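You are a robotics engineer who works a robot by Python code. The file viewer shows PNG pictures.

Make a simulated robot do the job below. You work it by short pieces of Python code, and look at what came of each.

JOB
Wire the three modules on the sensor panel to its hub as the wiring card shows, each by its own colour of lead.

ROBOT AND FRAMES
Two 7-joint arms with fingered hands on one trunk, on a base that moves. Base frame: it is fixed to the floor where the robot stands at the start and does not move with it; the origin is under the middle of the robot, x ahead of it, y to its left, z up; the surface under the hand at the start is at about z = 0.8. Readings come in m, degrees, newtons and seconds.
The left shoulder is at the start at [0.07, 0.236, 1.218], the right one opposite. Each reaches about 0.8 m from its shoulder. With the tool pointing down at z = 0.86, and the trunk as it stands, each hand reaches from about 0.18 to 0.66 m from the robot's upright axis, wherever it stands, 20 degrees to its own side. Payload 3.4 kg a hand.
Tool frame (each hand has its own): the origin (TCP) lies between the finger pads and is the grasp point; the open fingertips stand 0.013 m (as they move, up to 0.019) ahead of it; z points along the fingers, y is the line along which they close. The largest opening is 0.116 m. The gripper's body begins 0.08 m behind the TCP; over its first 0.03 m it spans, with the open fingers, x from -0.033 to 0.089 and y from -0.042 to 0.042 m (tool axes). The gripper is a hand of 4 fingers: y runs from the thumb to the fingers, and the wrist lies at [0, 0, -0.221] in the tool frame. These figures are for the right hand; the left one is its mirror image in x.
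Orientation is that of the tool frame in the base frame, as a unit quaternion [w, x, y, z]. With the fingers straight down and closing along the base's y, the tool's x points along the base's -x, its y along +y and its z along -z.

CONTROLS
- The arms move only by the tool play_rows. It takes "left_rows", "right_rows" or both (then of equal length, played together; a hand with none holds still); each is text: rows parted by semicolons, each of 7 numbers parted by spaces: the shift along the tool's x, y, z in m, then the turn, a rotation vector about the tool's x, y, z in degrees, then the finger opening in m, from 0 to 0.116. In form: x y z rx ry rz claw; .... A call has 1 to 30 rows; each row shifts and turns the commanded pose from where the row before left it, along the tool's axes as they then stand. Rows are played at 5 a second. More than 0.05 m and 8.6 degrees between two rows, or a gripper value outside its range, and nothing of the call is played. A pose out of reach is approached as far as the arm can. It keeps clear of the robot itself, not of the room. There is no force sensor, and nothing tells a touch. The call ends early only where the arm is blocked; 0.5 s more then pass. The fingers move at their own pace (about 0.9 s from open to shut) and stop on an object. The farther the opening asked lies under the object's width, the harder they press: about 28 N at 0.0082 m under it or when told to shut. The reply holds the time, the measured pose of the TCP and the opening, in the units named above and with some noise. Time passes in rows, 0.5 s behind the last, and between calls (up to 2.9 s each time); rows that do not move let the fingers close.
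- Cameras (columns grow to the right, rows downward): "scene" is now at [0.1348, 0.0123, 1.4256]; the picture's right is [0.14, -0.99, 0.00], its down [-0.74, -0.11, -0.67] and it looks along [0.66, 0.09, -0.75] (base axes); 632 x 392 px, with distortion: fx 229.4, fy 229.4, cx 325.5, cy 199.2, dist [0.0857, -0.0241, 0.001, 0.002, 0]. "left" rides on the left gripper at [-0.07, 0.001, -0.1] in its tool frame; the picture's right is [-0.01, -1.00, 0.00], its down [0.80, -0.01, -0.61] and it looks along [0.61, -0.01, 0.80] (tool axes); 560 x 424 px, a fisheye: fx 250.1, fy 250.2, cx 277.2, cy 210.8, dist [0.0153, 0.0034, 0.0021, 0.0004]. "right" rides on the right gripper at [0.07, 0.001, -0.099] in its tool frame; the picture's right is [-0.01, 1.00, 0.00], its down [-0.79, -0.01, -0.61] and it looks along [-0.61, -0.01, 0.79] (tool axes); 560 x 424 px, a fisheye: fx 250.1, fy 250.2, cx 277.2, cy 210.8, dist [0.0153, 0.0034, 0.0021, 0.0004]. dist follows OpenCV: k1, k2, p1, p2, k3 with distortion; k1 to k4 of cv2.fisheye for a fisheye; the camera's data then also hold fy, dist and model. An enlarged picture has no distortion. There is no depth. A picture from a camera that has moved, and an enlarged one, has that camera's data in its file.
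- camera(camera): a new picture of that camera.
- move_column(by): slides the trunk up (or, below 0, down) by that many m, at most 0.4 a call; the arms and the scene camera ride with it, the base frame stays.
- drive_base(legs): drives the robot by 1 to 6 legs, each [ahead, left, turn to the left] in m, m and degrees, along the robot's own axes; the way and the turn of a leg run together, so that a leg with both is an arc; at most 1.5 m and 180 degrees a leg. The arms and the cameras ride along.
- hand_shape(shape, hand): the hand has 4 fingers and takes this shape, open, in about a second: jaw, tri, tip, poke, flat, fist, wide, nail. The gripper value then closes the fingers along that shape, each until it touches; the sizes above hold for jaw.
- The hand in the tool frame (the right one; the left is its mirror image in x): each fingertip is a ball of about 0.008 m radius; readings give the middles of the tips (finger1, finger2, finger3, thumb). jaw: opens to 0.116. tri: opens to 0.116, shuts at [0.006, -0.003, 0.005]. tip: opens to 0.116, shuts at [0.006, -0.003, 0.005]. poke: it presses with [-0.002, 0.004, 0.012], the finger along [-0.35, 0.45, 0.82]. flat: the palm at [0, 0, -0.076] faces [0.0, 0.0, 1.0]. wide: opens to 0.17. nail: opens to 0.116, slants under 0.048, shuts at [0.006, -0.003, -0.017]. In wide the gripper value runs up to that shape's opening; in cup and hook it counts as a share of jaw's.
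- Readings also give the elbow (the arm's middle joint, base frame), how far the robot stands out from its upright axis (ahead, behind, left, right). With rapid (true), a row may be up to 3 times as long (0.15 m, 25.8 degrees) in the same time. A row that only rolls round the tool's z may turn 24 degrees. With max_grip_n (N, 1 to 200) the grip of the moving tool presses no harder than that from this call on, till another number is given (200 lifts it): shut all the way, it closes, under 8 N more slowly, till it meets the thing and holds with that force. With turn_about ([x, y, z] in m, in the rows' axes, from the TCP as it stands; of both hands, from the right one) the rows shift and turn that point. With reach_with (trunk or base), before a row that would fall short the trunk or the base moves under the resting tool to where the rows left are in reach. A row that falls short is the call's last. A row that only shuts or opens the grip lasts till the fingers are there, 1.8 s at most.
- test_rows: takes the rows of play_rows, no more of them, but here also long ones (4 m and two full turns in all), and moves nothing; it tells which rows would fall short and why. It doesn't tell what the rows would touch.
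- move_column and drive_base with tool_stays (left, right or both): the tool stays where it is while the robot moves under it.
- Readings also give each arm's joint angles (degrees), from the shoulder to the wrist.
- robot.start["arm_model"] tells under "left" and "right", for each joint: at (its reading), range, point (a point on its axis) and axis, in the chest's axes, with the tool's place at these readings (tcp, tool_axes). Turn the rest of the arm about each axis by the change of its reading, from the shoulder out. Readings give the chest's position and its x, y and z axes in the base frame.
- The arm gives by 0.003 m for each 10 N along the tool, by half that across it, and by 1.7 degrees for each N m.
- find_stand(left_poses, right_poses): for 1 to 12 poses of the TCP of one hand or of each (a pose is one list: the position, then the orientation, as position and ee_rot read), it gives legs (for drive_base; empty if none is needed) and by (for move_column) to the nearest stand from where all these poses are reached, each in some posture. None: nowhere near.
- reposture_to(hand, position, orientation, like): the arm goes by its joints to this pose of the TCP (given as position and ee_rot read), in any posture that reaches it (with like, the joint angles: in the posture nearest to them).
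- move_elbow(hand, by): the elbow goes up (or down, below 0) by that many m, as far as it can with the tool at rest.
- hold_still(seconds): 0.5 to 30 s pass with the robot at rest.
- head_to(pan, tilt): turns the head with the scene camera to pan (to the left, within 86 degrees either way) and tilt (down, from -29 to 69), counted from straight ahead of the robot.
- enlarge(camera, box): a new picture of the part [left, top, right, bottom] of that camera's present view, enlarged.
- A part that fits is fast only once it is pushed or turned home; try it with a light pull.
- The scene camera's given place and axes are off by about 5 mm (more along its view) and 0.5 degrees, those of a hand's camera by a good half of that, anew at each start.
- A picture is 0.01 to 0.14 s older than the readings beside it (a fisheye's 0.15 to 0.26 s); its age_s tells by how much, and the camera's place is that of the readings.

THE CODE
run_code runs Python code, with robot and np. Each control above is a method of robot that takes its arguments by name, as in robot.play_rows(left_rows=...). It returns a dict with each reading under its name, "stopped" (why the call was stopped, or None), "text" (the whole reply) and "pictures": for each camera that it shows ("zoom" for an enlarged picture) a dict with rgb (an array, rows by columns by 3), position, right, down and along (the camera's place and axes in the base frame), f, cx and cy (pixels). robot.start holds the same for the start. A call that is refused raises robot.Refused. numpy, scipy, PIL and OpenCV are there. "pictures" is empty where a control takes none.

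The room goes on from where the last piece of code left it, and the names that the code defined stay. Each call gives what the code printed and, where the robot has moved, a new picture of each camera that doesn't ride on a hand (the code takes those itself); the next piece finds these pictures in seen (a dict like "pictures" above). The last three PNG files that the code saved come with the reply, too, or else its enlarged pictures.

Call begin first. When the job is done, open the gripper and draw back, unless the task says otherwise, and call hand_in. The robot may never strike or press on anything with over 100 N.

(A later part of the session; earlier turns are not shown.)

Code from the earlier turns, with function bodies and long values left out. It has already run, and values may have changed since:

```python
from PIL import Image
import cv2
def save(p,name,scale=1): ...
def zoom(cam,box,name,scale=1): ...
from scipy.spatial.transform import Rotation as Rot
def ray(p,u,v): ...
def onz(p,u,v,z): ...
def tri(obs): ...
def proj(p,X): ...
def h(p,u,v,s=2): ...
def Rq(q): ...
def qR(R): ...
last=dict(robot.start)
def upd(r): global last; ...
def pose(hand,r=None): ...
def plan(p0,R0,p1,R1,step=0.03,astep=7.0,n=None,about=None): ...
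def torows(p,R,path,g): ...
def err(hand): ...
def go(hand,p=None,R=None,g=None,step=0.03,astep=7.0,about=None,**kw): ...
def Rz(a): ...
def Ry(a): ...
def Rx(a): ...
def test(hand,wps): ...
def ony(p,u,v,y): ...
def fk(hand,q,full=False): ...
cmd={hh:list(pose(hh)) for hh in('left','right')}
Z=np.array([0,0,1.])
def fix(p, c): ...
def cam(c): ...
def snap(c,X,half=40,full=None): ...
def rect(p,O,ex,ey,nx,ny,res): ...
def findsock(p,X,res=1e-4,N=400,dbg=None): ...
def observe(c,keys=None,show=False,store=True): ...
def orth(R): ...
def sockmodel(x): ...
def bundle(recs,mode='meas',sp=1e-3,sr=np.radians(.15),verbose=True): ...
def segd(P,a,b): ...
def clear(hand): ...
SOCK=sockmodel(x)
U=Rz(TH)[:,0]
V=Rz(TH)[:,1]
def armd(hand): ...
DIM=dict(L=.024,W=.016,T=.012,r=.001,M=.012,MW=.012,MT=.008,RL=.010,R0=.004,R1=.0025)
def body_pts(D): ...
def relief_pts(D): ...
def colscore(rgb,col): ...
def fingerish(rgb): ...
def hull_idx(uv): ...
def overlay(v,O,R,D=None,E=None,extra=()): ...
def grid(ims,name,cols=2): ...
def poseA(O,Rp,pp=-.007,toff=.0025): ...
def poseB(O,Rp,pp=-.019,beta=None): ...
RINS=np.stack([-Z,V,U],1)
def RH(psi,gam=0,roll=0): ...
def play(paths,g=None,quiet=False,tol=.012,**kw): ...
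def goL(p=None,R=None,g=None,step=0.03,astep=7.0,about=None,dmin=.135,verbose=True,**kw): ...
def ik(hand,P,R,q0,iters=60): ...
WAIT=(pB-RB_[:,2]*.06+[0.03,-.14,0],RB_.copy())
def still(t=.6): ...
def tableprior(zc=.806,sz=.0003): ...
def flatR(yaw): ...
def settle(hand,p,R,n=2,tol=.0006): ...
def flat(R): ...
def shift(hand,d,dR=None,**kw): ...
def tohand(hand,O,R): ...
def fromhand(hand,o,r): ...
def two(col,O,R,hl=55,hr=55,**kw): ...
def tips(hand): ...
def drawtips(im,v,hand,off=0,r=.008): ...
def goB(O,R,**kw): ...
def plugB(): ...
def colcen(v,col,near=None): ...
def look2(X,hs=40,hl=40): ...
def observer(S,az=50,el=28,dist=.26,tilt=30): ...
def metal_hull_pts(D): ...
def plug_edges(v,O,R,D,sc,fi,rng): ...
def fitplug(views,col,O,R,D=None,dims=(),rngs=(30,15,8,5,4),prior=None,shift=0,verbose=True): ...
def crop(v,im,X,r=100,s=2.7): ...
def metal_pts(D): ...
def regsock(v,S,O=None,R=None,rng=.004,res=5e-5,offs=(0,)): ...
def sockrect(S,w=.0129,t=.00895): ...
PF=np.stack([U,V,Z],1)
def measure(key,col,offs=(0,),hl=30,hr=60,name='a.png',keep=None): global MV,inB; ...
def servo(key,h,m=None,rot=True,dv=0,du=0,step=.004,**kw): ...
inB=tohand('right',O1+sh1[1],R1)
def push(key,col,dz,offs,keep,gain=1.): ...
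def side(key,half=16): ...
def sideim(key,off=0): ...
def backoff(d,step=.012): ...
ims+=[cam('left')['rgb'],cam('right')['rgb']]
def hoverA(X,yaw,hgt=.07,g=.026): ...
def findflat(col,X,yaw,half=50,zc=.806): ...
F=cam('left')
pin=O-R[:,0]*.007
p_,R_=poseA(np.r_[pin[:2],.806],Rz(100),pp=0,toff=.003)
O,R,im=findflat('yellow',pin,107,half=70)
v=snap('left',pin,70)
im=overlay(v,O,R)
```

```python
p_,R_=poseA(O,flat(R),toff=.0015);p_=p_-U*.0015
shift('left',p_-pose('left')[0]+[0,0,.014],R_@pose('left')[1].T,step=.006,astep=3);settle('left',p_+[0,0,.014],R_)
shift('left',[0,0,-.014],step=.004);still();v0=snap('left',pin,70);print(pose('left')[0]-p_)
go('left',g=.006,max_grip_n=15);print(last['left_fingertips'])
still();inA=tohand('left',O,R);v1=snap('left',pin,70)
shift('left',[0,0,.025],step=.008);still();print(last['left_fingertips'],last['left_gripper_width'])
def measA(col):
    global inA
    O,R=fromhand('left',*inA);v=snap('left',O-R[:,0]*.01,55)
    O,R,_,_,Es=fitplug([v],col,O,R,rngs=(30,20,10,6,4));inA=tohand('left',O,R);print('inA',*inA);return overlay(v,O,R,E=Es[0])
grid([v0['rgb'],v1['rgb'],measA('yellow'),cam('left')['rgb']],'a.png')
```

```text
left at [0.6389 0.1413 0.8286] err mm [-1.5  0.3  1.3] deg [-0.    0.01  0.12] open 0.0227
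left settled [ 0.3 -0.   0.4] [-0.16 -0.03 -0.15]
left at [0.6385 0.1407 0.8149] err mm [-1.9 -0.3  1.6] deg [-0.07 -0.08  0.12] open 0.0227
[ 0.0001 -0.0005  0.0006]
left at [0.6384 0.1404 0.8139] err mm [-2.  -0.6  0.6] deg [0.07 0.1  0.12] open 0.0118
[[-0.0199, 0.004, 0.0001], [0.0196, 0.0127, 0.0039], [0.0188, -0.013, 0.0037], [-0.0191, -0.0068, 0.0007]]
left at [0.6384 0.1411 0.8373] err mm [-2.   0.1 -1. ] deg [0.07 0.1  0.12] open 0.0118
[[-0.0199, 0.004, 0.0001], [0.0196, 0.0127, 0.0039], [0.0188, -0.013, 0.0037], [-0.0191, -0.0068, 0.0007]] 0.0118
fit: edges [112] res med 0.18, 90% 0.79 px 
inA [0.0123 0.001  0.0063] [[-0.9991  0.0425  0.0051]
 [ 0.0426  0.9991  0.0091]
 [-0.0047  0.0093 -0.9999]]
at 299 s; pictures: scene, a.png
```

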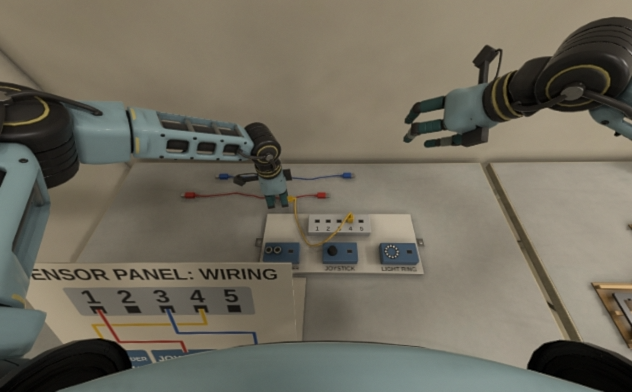

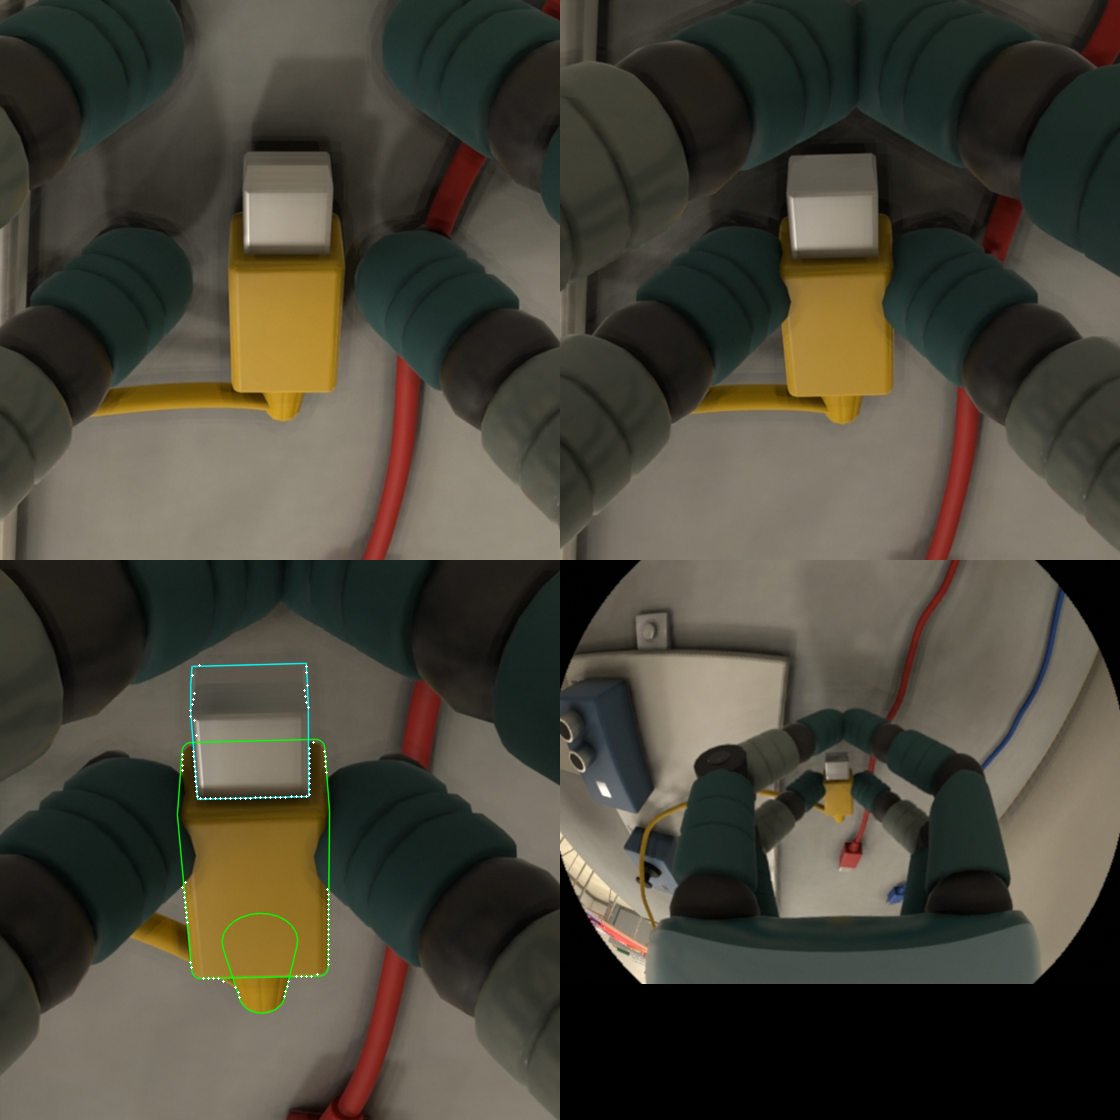

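```python
goL([.65,.12,.94],step=.02,dmin=.15)
HO=(np.array([.71,0.01,1.03]),RH(25,25,25))
def goA(O,R,**kw):
    Rt=R@inA[1].T;return goL(O-Rt@inA[0],Rt,dmin=.15,**kw)
goA(*HO,step=.02);still()
if armd('left')<.16: upd(robot.move_elbow(hand='left',by=0.08))
im=measA('yellow')
O,R=fromhand('left',*inA);pB,RB_=poseB(O,R)
go('right',pB-RB_[:,2]*.07+[0,0,.01],RB_,g=.036,step=.02);still()
grid([im,cam('left')['rgb']],'a.png');save(cam('right'),'b.png',2)
```

```text
left at [0.6481 0.1215 0.9388] err mm [-1.9  1.5 -1.2] deg [0.07 0.1  0.12] open 0.0118
  min card dist 0.165 [103.1, 29.5, -117.1, 93.5, -79.2, 69.0, 69.5]
left at [0.7187 0.0198 1.0279] err mm [-0.9 -0.1 -0.5] deg [0.09 0.05 0.06] open 0.0117
  min card dist 0.128 [87.4, 40.5, -105.1, 84.6, -16.3, 37.6, -63.2]
fit: edges [119] res med 0.18, 90% 0.58 px 
inA [0.0117 0.0014 0.0064] [[-0.9993  0.0267  0.028 ]
 [ 0.0268  0.9996  0.0049]
 [-0.0279  0.0056 -0.9996]]
right at [ 0.6447 -0.0372  1.0922] err mm [ 0.4 -3.3 -2.9] deg [-0.07  0.1   0.22] open 0.0367
at 315 s; pictures: scene, a.png, b.png
```

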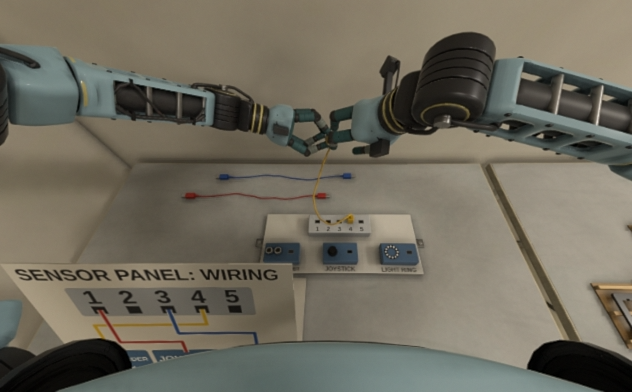

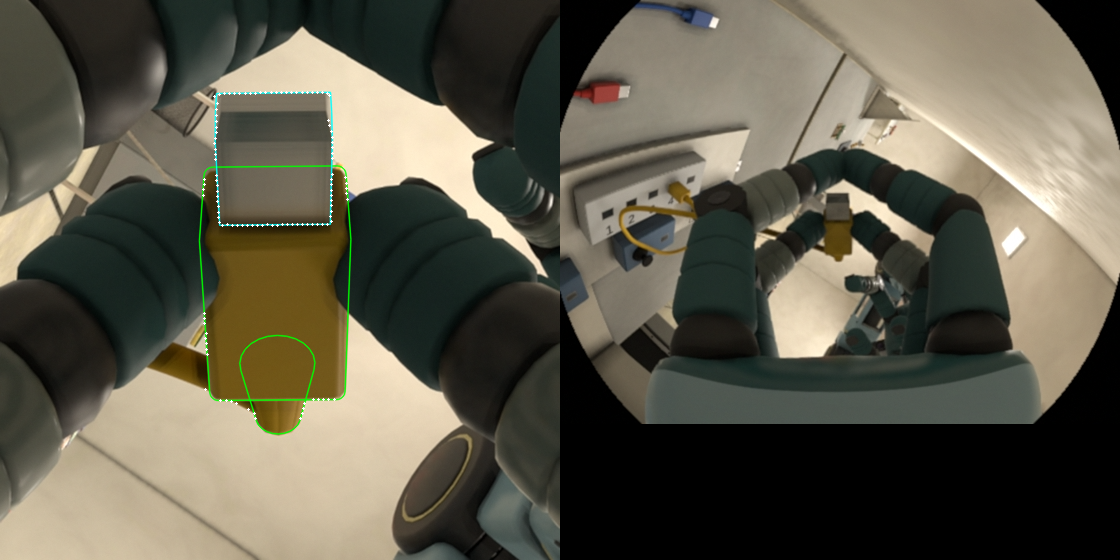

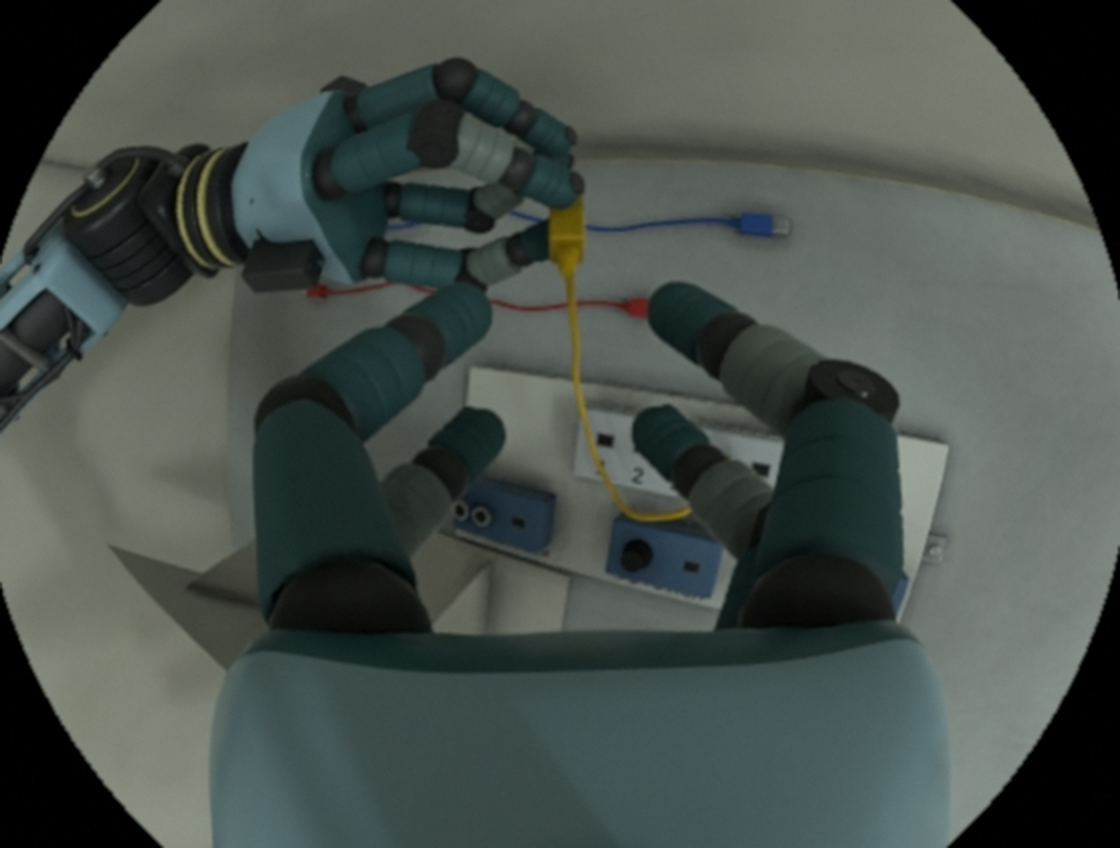

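```python
def two(col,O,R,hl=55,hr=55,**kw):
    vs=[snap('left',O-R[:,0]*.01,hl),snap('right',O-R[:,0]*.01,hr)]
    O,R,D,sh,Es=fitplug(vs,col,O,R,shift=.0015,rngs=(40,25,15,8,5,4),**kw)
    return O,R,sh,vs,[overlay(v,O+sh[i],R,D,Es[i]) for i,v in enumerate(vs)],D
def approachB(col,back,g=None):
    O,R=fromhand('left',*inA);O,R,sh,vs,ims,D=two(col,O,R)
    o,r=tohand('right',O+sh[1]-R[:,0]*.019,R);print('pinch pt in B',o)
    pB,RB_=poseB(O+sh[1],R);pB=pB+RB_@[0,-.0005,.0013]-RB_[:,2]*back
    shift('right',pB-pose('right')[0],RB_@pose('right')[1].T,g=g,step=.008);settle('right',pB,RB_,n=1);still();return ims
def checkB(col):
    O,R=fromhand('left',*inA);O,R,sh,vs,ims,D=two(col,O,R)
    o,r=tohand('right',O+sh[1]-R[:,0]*.019,R);print('pinch pt in B',o)
    drawtips(ims[0],vs[0],'right',sh[0]-sh[1]);drawtips(ims[1],vs[1],'right');return ims
ims=approachB('yellow',.025)
ims=approachB('yellow',0,g=.03)
ims+=checkB('yellow');grid(ims,'a.png');save(cam('right'),'b.png',2)
```

```text
fit: edges [132, 45] res med 0.15, 90% 0.56 px shift [[-0.4, 0.7, -1.1], [0.4, -0.7, 1.1]]
pinch pt in B [0.0166 0.0004 0.0803]
right at [ 0.6652 -0.0124  1.0531] err mm [ 1.1 -2.7 -0.9] deg [ 0.23  0.15 -0.  ] open 0.0367
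right settled [-0.  -0.6 -0.2] [ 0.23 -0.3   0.17]
fit: edges [128, 67] res med 0.19, 90% 0.73 px shift [[-0.4, 0.7, -0.8], [0.4, -0.7, 0.8]]
pinch pt in B [0.0188 0.0002 0.0293]
right at [ 0.6742 -0.0001  1.0319] err mm [ 0.2 -1.8 -0.4] deg [ 0.35 -0.11  0.28] open 0.03
right settled [ 0.1 -1.   1.2] [0.04 0.05 0.04]
fit: edges [119, 86] res med 0.20, 90% 0.78 px shift [[-0.2, 1.3, -0.8], [0.2, -1.3, 0.8]]
pinch pt in B [0.0176 0.0003 0.0027]
at 320 s; pictures: scene, a.png, b.png
```

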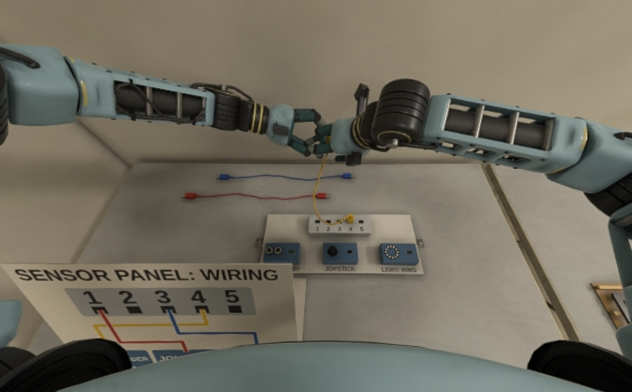

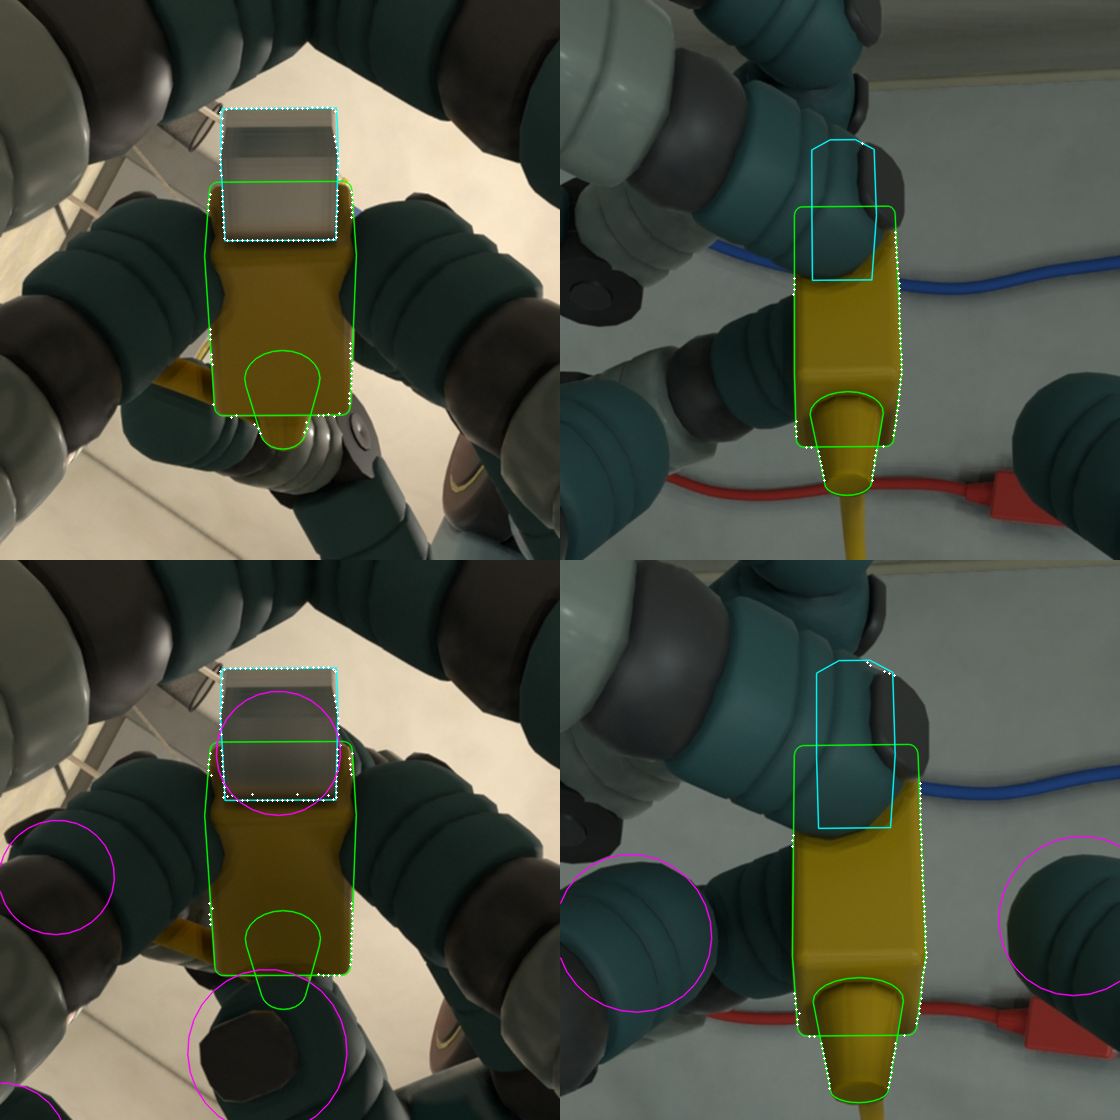

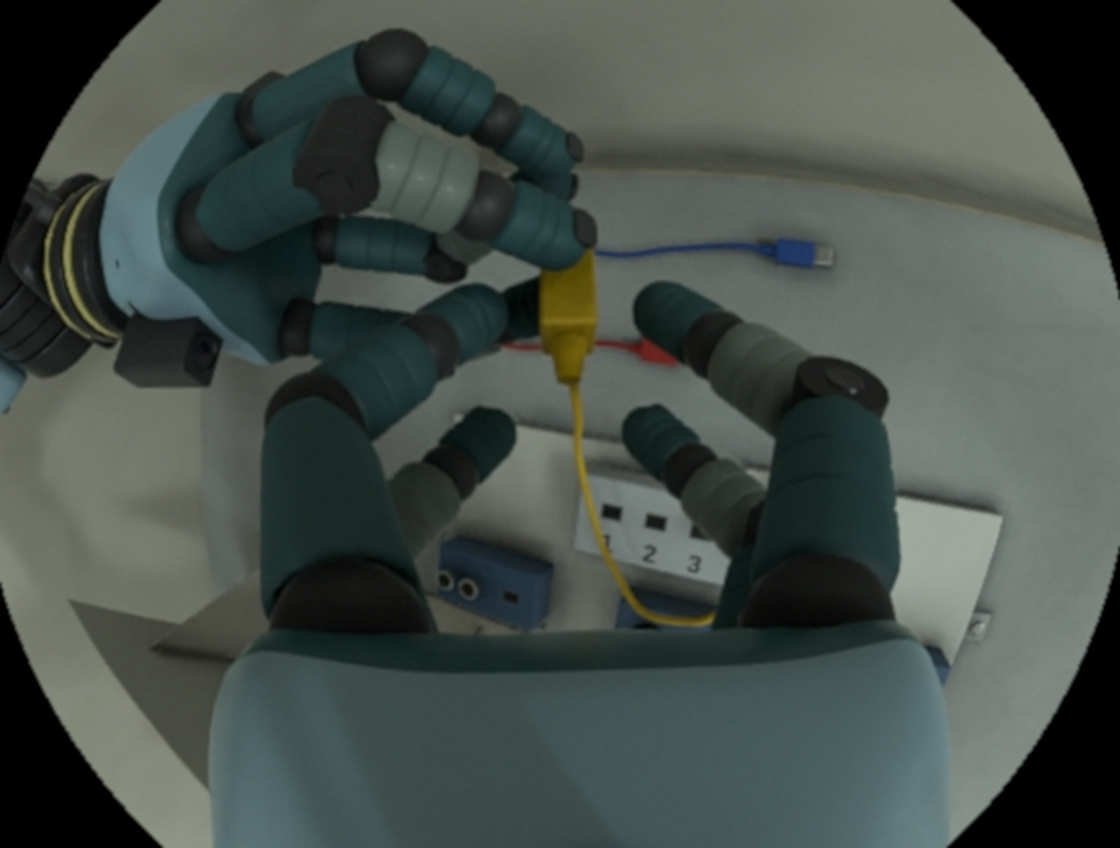

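```python
def takeover(col):
    global inB
    go('right',g=.018,quiet=True)
    go('right',g=.003,max_grip_n=25);print(last['right_fingertips']);still()
    O,R=fromhand('left',*inA);O,R,sh,vs,ims,D=two(col,O,R);inB=tohand('right',O+sh[1],R)
    t=np.array(last['right_fingertips']);assert t[0,1]-t[3,1]>.019,'no plug between the right tips'
    go('left',g=.03)
    goL(cmd['left'][0]-cmd['left'][1][:,2]*.035,step=.012);still()
    O,R=fromhand('right',*inB)
    O,R,sh,vs,ims2,D=two(col,O,R);inB=tohand('right',O+sh[1],R);print('in B',inB[0]-inB[1][:,0]*.019,inB[1])
    grid(ims+ims2,'a.png');save(cam('right'),'b.png',2)
takeover('yellow')
```

```text
right at [ 0.6765 -0.0024  1.0307] err mm [ 1.4 -2.4 -0.8] deg [ 0.36 -0.08  0.43] open 0.0088
[[0.02, 0.0127, 0.0042], [-0.0191, 0.0048, 0.002], [-0.0194, -0.0052, 0.0015], [0.0191, -0.0111, 0.0039]]
fit: edges [108, 60] res med 0.19, 90% 0.67 px shift [[-0.3, 0.7, -0.4], [0.3, -0.7, 0.4]]
left at [0.7181 0.0193 1.0275] err mm [-1.5 -0.6 -0.9] deg [0.07 0.2  0.08] open 0.03
left at [0.7103 0.0508 1.0407] err mm [-1.8 -0.5 -1.3] deg [0.08 0.27 0.17] open 0.03
  min card dist 0.195 [113.2, 34.0, -141.5, 87.4, 28.1, 42.8, -91.7]
fit: edges [122, 139] res med 0.43, 90% 0.75 px shift [[-0.1, 0.7, -0.6], [0.1, -0.7, 0.6]]
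in B [0.0174 0.0012 0.0013] [[ 0.5282 -0.8488 -0.0218]
 [-0.0303  0.0067 -0.9995]
 [ 0.8486  0.5286 -0.0222]]
at 326 s; pictures: scene, a.png, b.png
```

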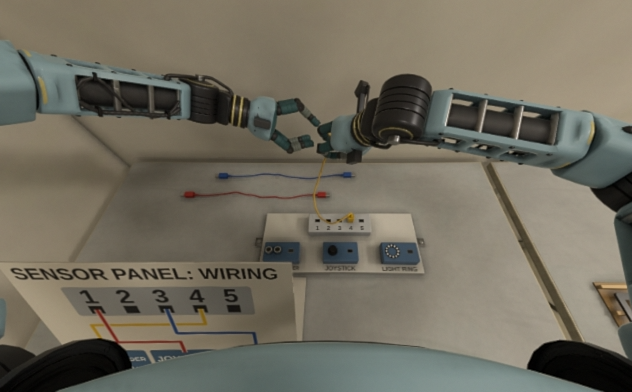

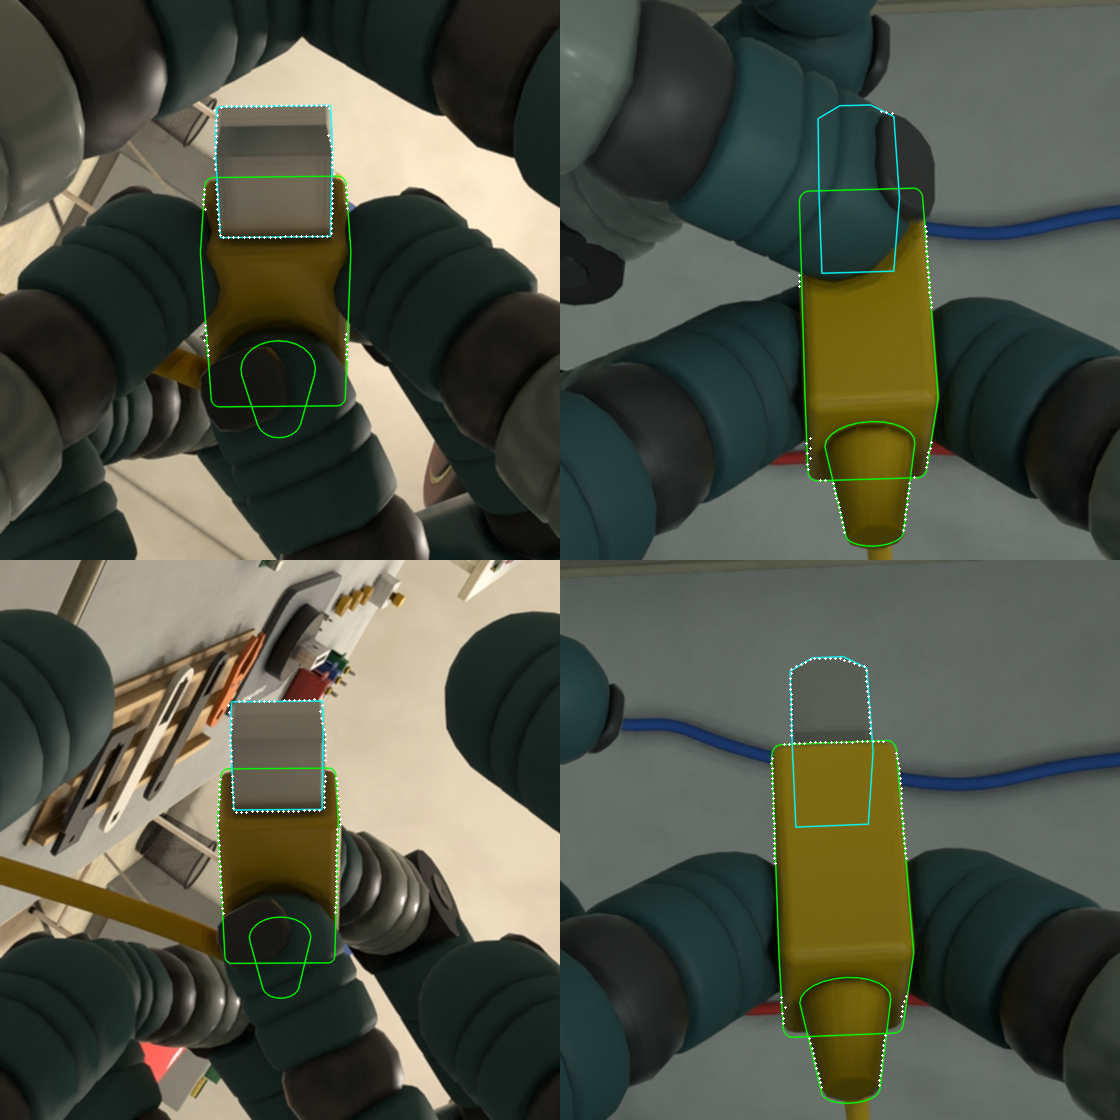

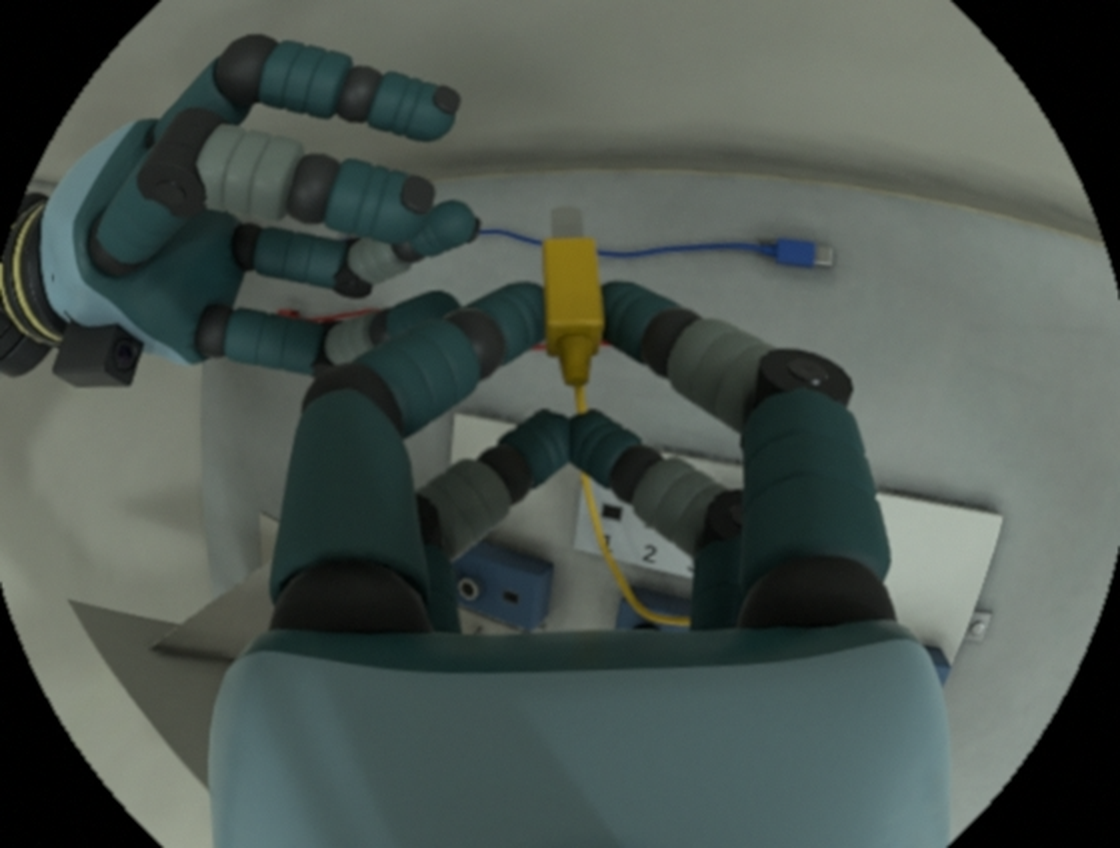

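```python
goL(cmd['left'][0]-cmd['left'][1][:,2]*.09,step=.03,dmin=.15)
po,Ro=observer(SOCK['rf'],az=30)
goL(po+[0.07,.08,.09],Ro,g=.116,dmin=.15)
goB(np.array([.62,.05,1.01]),RINS,step=.015,astep=5);clear('right');still();ims=[cam('left')['rgb']]
goB(np.array([.53,.08,.99]),RINS,step=.012);clear('right');still();ims+=[cam('left')['rgb']]
goB(SOCK['rf']+U*.01+Z*.08,RINS,step=.012);clear('right');still();ims+=[cam('left')['rgb'],cam('right')['rgb']]
grid(ims,'a.png')
```

```text
left at [0.6915 0.1317 1.0777] err mm [-1.5 -0.3  0.7] deg [0.07 0.2  0.08] open 0.03
  min card dist 0.199 [115.2, 50.3, -135.5, 89.1, 7.4, 50.4, -78.3]
left at [0.65  0.226 1.003] err mm [-3.3  0.1 -0.2] deg [-0.09 -0.05  0.14] open 0.1161
  min card dist 0.185 [104.9, 30.8, -126.1, 59.6, -40.9, 92.9, -42.0]
right at [0.6216 0.0622 1.0407] err mm [ 1.8 -1.9  1.4] deg [ 0.22 -0.06 -0.04] open 0.0078
right card dist: upper 0.351 fore 0.297 hand 0.217 elbow [ 0.537 -0.331  1.147] q [70.6, 22.8, -66.5, 96.9, -93.7, 77.5, 69.3]
right at [0.5306 0.0894 1.0185] err mm [ 0.8 -4.7 -0.8] deg [ 0.2  -0.09  0.03] open 0.0078
right card dist: upper 0.346 fore 0.213 hand 0.128 elbow [ 0.533 -0.322  1.13 ] q [67.6, 20.6, -71.9, 111.5, -102.8, 74.3, 86.1]
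right at [0.4985 0.0856 0.9512] err mm [ 0.  -3.6 -0.8] deg [ 0.22 -0.06 -0.04] open 0.0078
right card dist: upper 0.347 fore 0.151 hand 0.086 elbow [ 0.517 -0.334  1.098] q [60.2, 22.9, -78.8, 115.6, -112.9, 68.1, 88.2]
at 342 s; pictures: scene, a.png
```

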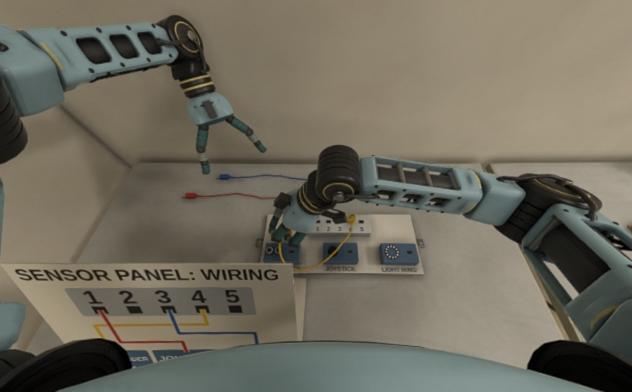

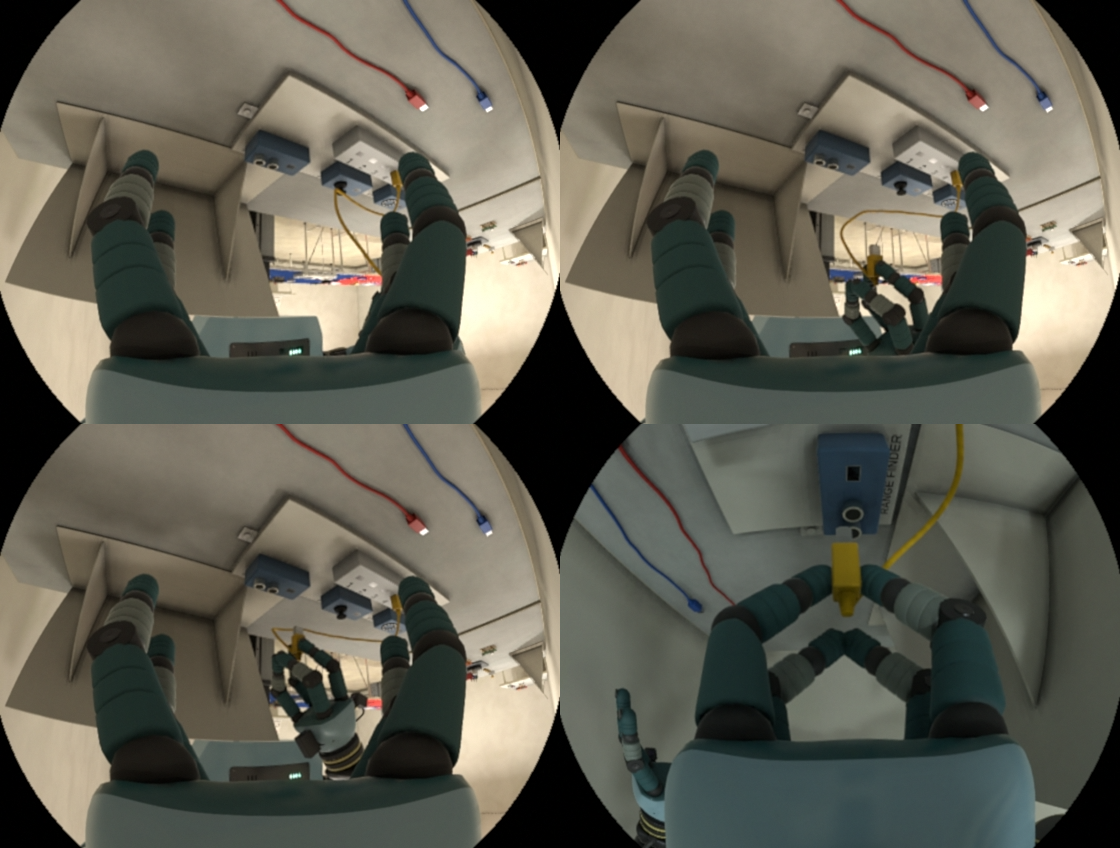

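```python
goB(SOCK['rf']+Z*.024,RINS,step=.008);clear('right')
goL(po,Ro,dmin=.15);still(1)
save(cam('left'),'b.png',2);save(cam('right'),'c.png',2)
m=measure('rf','yellow',name='a.png')
```

```text
right at [0.4913 0.0853 0.896 ] err mm [ 2.8 -2.6  0. ] deg [ 0.3  -0.03  0.13] open 0.0078
right card dist: upper 0.346 fore 0.127 hand 0.069 elbow [ 0.502 -0.338  1.075] q [54.8, 23.5, -83.3, 112.9, -119.1, 62.7, 86.2]
left at [0.582  0.1478 0.9123] err mm [-1.3  1.9 -0.9] deg [ 0.04 -0.01  0.22] open 0.1161
  min card dist 0.170 [99.8, 35.2, -124.9, 84.8, -48.2, 73.2, -27.3]
fit: edges [119, 81] res med 0.23, 90% 0.80 px shift [[0.0, 0.0, -0.1], [-0.0, -0.0, 0.1]]
cam offs [[0.3, 0.0], [0.05, 2.1]] TIP uvz mm [ 1.76 -3.77 10.3 ] ang uvz [-0.48  0.99  0.33]
at 347 s; pictures: scene, b.png, c.png, a.png
```

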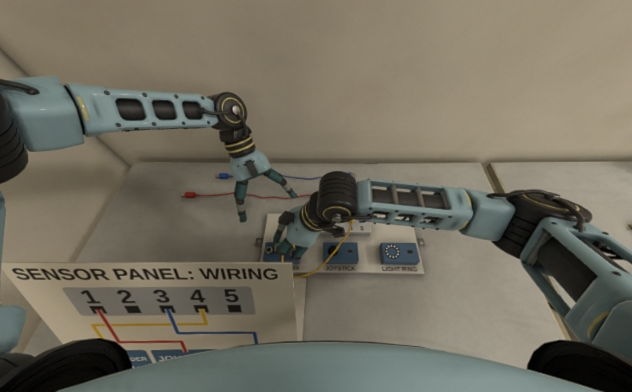

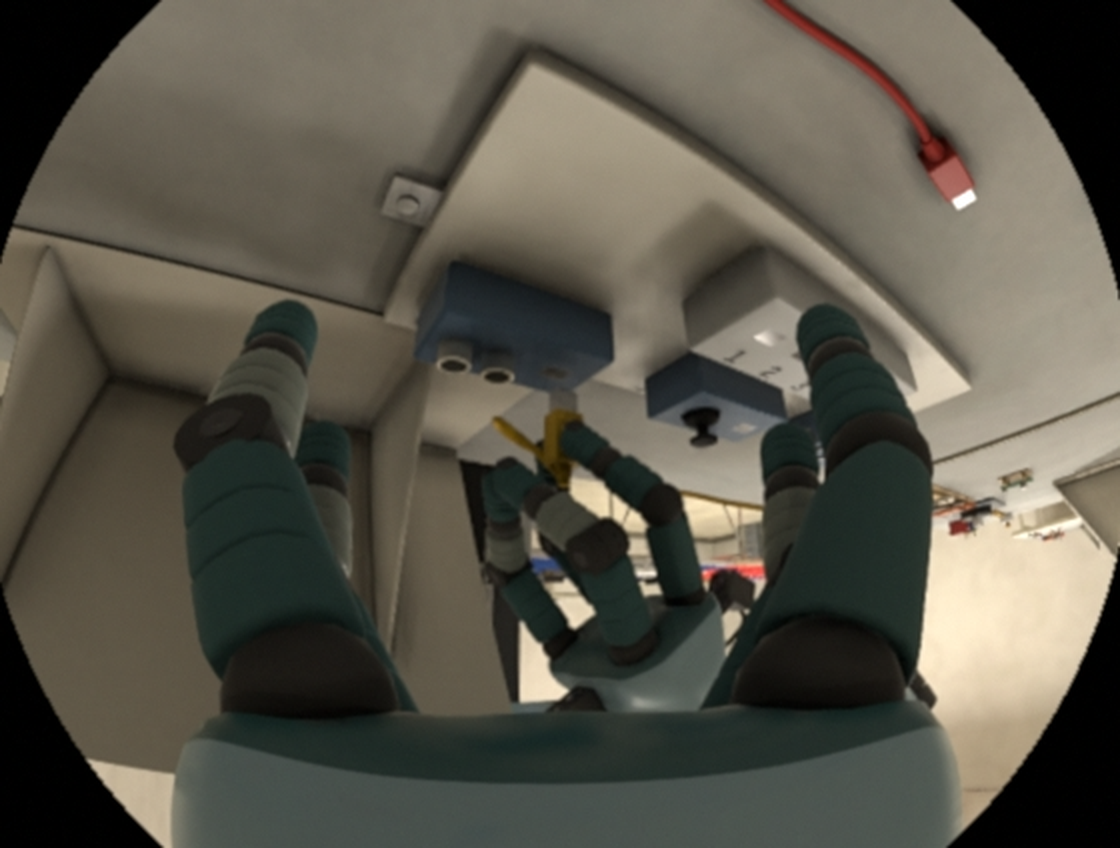

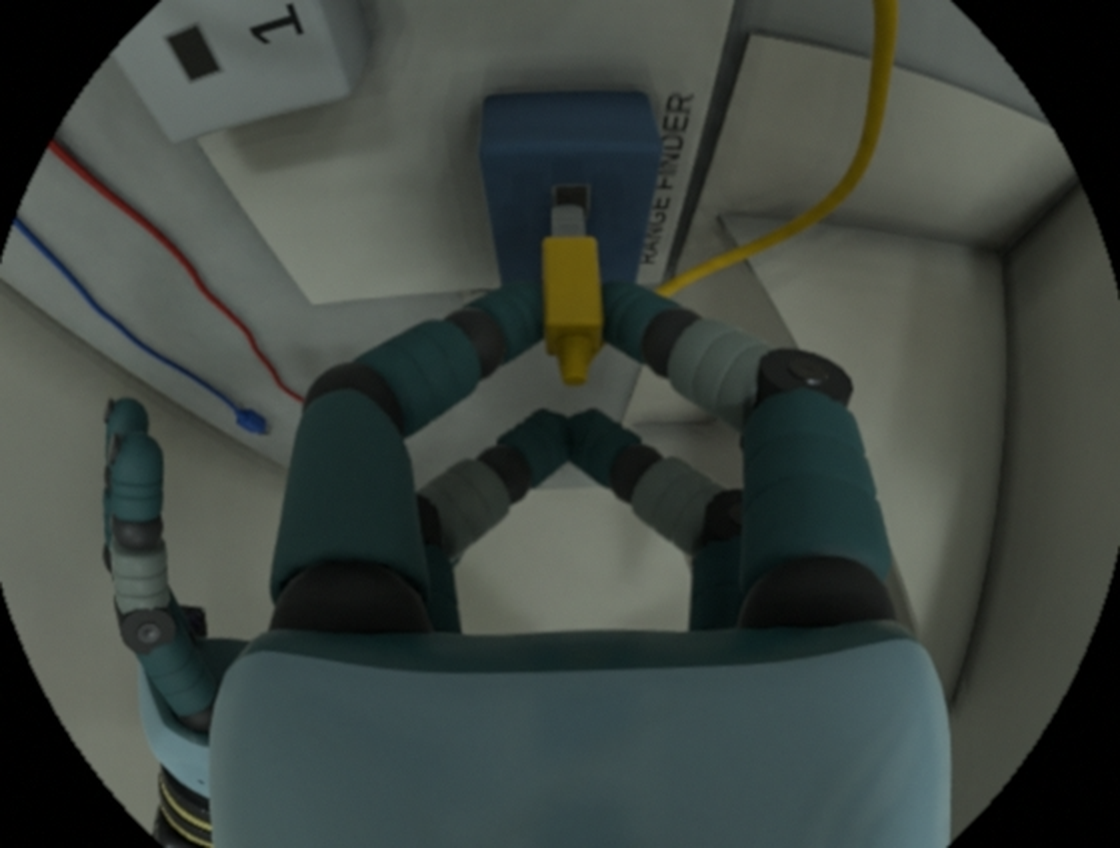

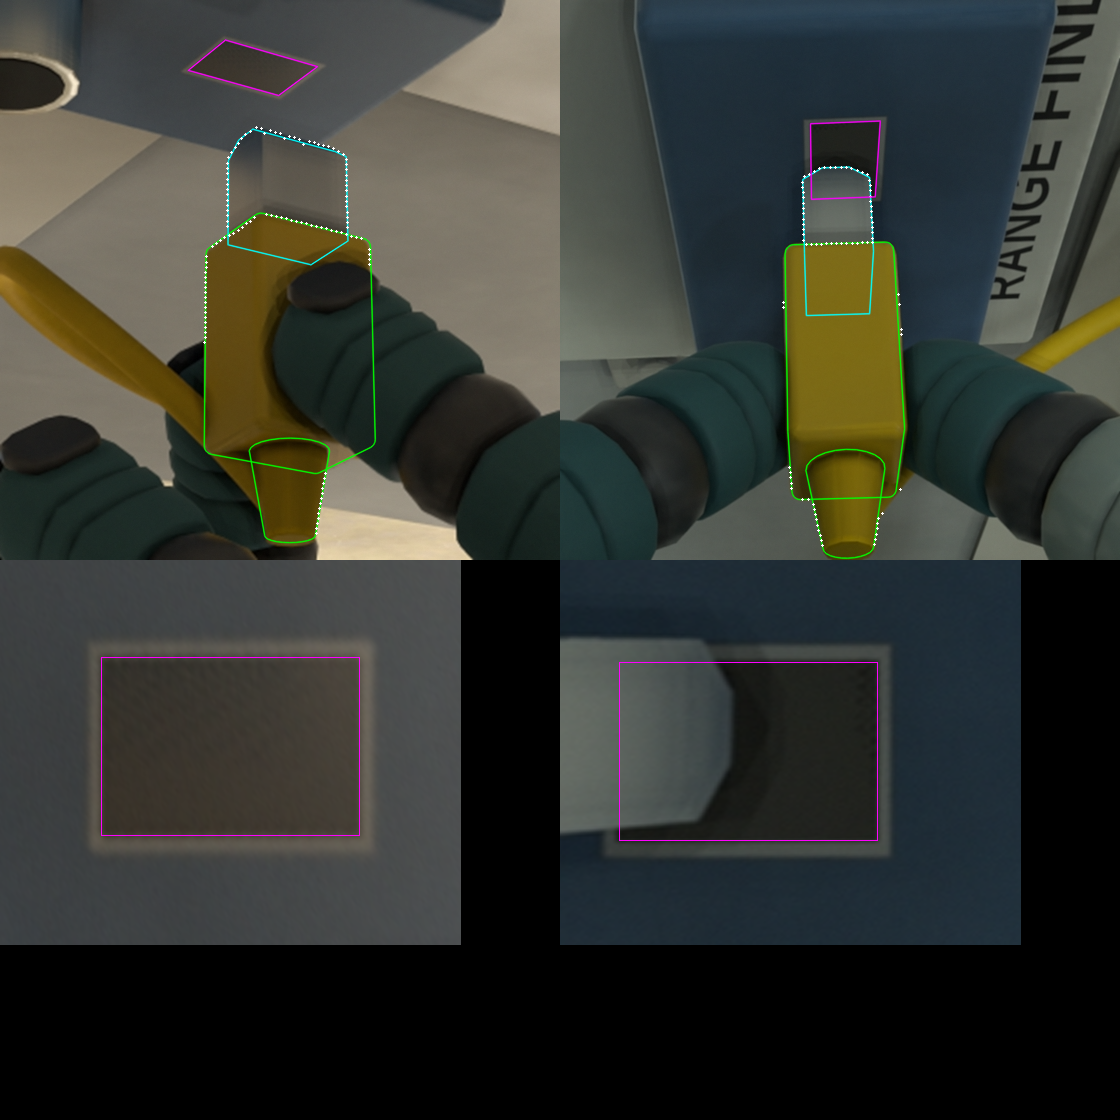

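```python
def align(key,col,offs=(0,),keepL=False):
    servo(key,.005);still(.8);m=measure(key,col,offs=offs,name='a.png');ofL=m['of'][0]
    for i,h_ in enumerate((.0025,.0015,.0012,.0012,.0012)):
        servo(key,h_,rot=(i==0 and abs(m['ang']).max()>1));still(.8)
        m=measure(key,col,offs=offs,name='a.png',keep=[ofL,None] if keepL else None)
        if m['e'][2]<.0025 and abs(m['e'][0])<.0007 and abs(m['e'][1])<.0003: break
    return m
m=align('rf','yellow')
```

```text
right at [0.4871 0.0887 0.8909] err mm [ 1.4 -2.3  0.1] deg [ 0.23 -0.03  0.26] open 0.0078
fit: edges [108, 76] res med 0.25, 90% 0.79 px shift [[0.0, -0.0, -0.1], [-0.0, 0.0, 0.1]]
cam offs [[0.45, 0.1], [-0.25, 0.0]] TIP uvz mm [0.2  0.68 4.96] ang uvz [ 0.03 -0.19 -0.76]
right at [0.4871 0.0884 0.8893] err mm [ 1.5 -1.9  0.9] deg [ 0.13 -0.05  0.  ] open 0.0078
fit: edges [95, 71] res med 0.28, 90% 0.78 px shift [[0.0, -0.0, -0.0], [-0.0, 0.0, 0.0]]
cam offs [[0.25, -0.15], [-0.0, 0.55]] TIP uvz mm [0.23 0.29 2.46] ang uvz [ 0.   -0.13 -1.36]
at 350 s; pictures: scene, a.png
```

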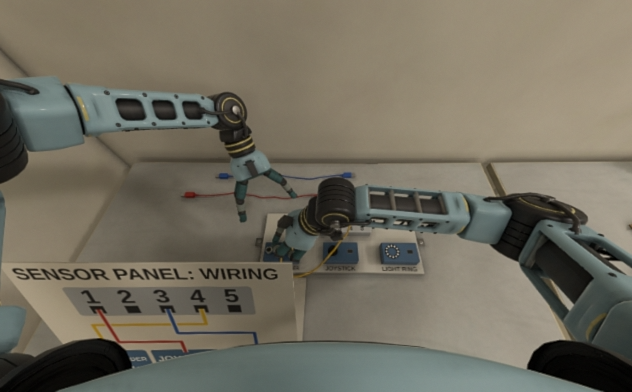

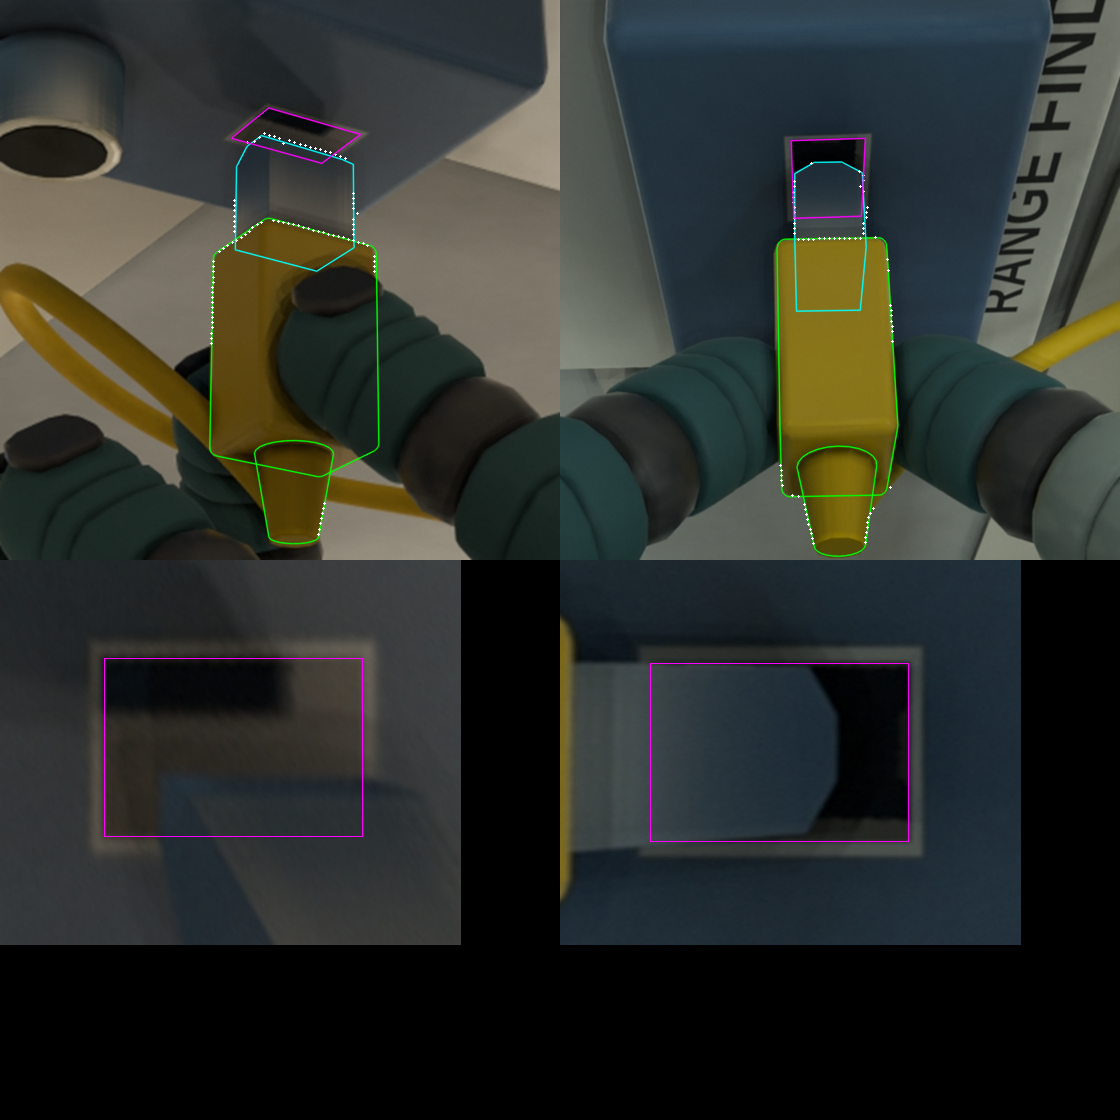

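```python
def sideref(key,of):
    global REF
    full=cam('left');u,v=proj(full,SOCK[key]+Z*.006)[0];box=[int(u-32),int(v-32),int(u+32),int(v+32)]
    z=fix(robot.enlarge(camera='left',box=box)['pictures']['zoom'],'left');z['position']=z['position']-of
    m=np.zeros((560,560),np.uint8);S=SOCK[key]
    P=np.array([S+U*a+V*b+Z*c for a,b,c in((.011,-.06,0),(.011,.06,0),(.04,.06,-.04),(.04,-.06,-.04),(0,.06,0),(0,.02,0))])
    uv=proj(z,P);cv2.fillConvexPoly(m,uv[hull_idx(uv)].astype(np.int32),1)
    for hh in(0,.016):
        for Pp in(body_pts(DIM),):
            uv=proj(z,S+Z*hh+Pp@RINS.T);cv2.fillConvexPoly(m,uv[hull_idx(uv)].astype(np.int32),0)
    m=cv2.erode(m,np.ones((15,15),np.uint8))
    REF=dict(key=key,box=box,z=z,m=m)
def gimg(rgb):
    g=cv2.GaussianBlur(np.log(rgb.astype(np.float32)+10),(0,0),1.2);gx=cv2.Sobel(g,cv2.CV_32F,1,0);gy=cv2.Sobel(g,cv2.CV_32F,0,1)
    return np.sqrt((gx**2+gy**2).sum(2))
def depth(col,guess):
    z=dict(REF['z']);z.pop('lab',None);z['rgb']=robot.enlarge(camera='left',box=REF['box'])['pictures']['zoom']['rgb']
    n=25;a=gimg(REF['z']['rgb'])[n:-n,n:-n];b=gimg(z['rgb']);mk=REF['m'][n:-n,n:-n].astype(np.float32)
    c=cv2.matchTemplate(b,a,cv2.TM_CCORR_NORMED,mask=mk);j,i=np.unravel_index(np.nanargmax(c),c.shape)
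    z['cx']=z['cx']+i-n;z['cy']=z['cy']+j-n;S=SOCK[REF['key']]
    pr=lambda O,R:np.r_[((O-S)@PF)[:2]/.00015,Rot.from_matrix(R@RINS.T).as_rotvec()/.008]
    O,R,_,_,Es=fitplug([z],col,S+Z*(DIM['M']-guess),RINS.copy(),D=dict(DIM,nometal=1),prior=pr,rngs=(35,20,10,6,4),verbose=False)
    d=DIM['M']-(O-S)[2];print('depth %.2f'%(d*1000),'uv',((O-S)@PF*1000)[:2].round(2),'ang',np.degrees(PF.T@Rot.from_matrix(R@RINS.T).as_rotvec()).round(1),'n',len(Es[0]),'imshift',i-n,j-n,'cmdz %.4f'%cmd['right'][0][2])
    return d,overlay(z,O,R,E=Es[0],extra=[sockrect(S)]),z
sideref('rf',m['of'][0]);z0=cmd['right'][0][2]-m['e'][2]
shift('right',-Z*(m['e'][2]+.003)-V*m['e'][1]*.5,step=.001);still(.6);d,im,_=depth('yellow',.003);ims=[im,snap('right',SOCK['rf']+Z*.01,50)['rgb']]
if d>.0015:
    shift('right',-Z*.005,step=.001);still(.6);d,im,_=depth('yellow',d+.003);ims+=[im,snap('right',SOCK['rf']+Z*.01,50)['rgb']]
grid(ims,'a.png')
```

```text
right at [0.4879 0.088  0.8821] err mm [ 2.3 -2.1 -0.8] deg [ 0.08 -0.1  -0.09] open 0.0078
depth 3.23 uv [-0.02  0.02] ang [-0.3  0.1 -0.2] n 55 imshift 0 -1 cmdz 0.8829
right at [0.4877 0.0872 0.879 ] err mm [ 2.1 -2.9  1.1] deg [0.23 0.01 0.11] open 0.0078
depth 6.35 uv [ 0.02 -0.05] ang [ 0.1 -0.   0. ] n 44 imshift 0 -1 cmdz 0.8779
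at 355 s; pictures: scene, a.png
```

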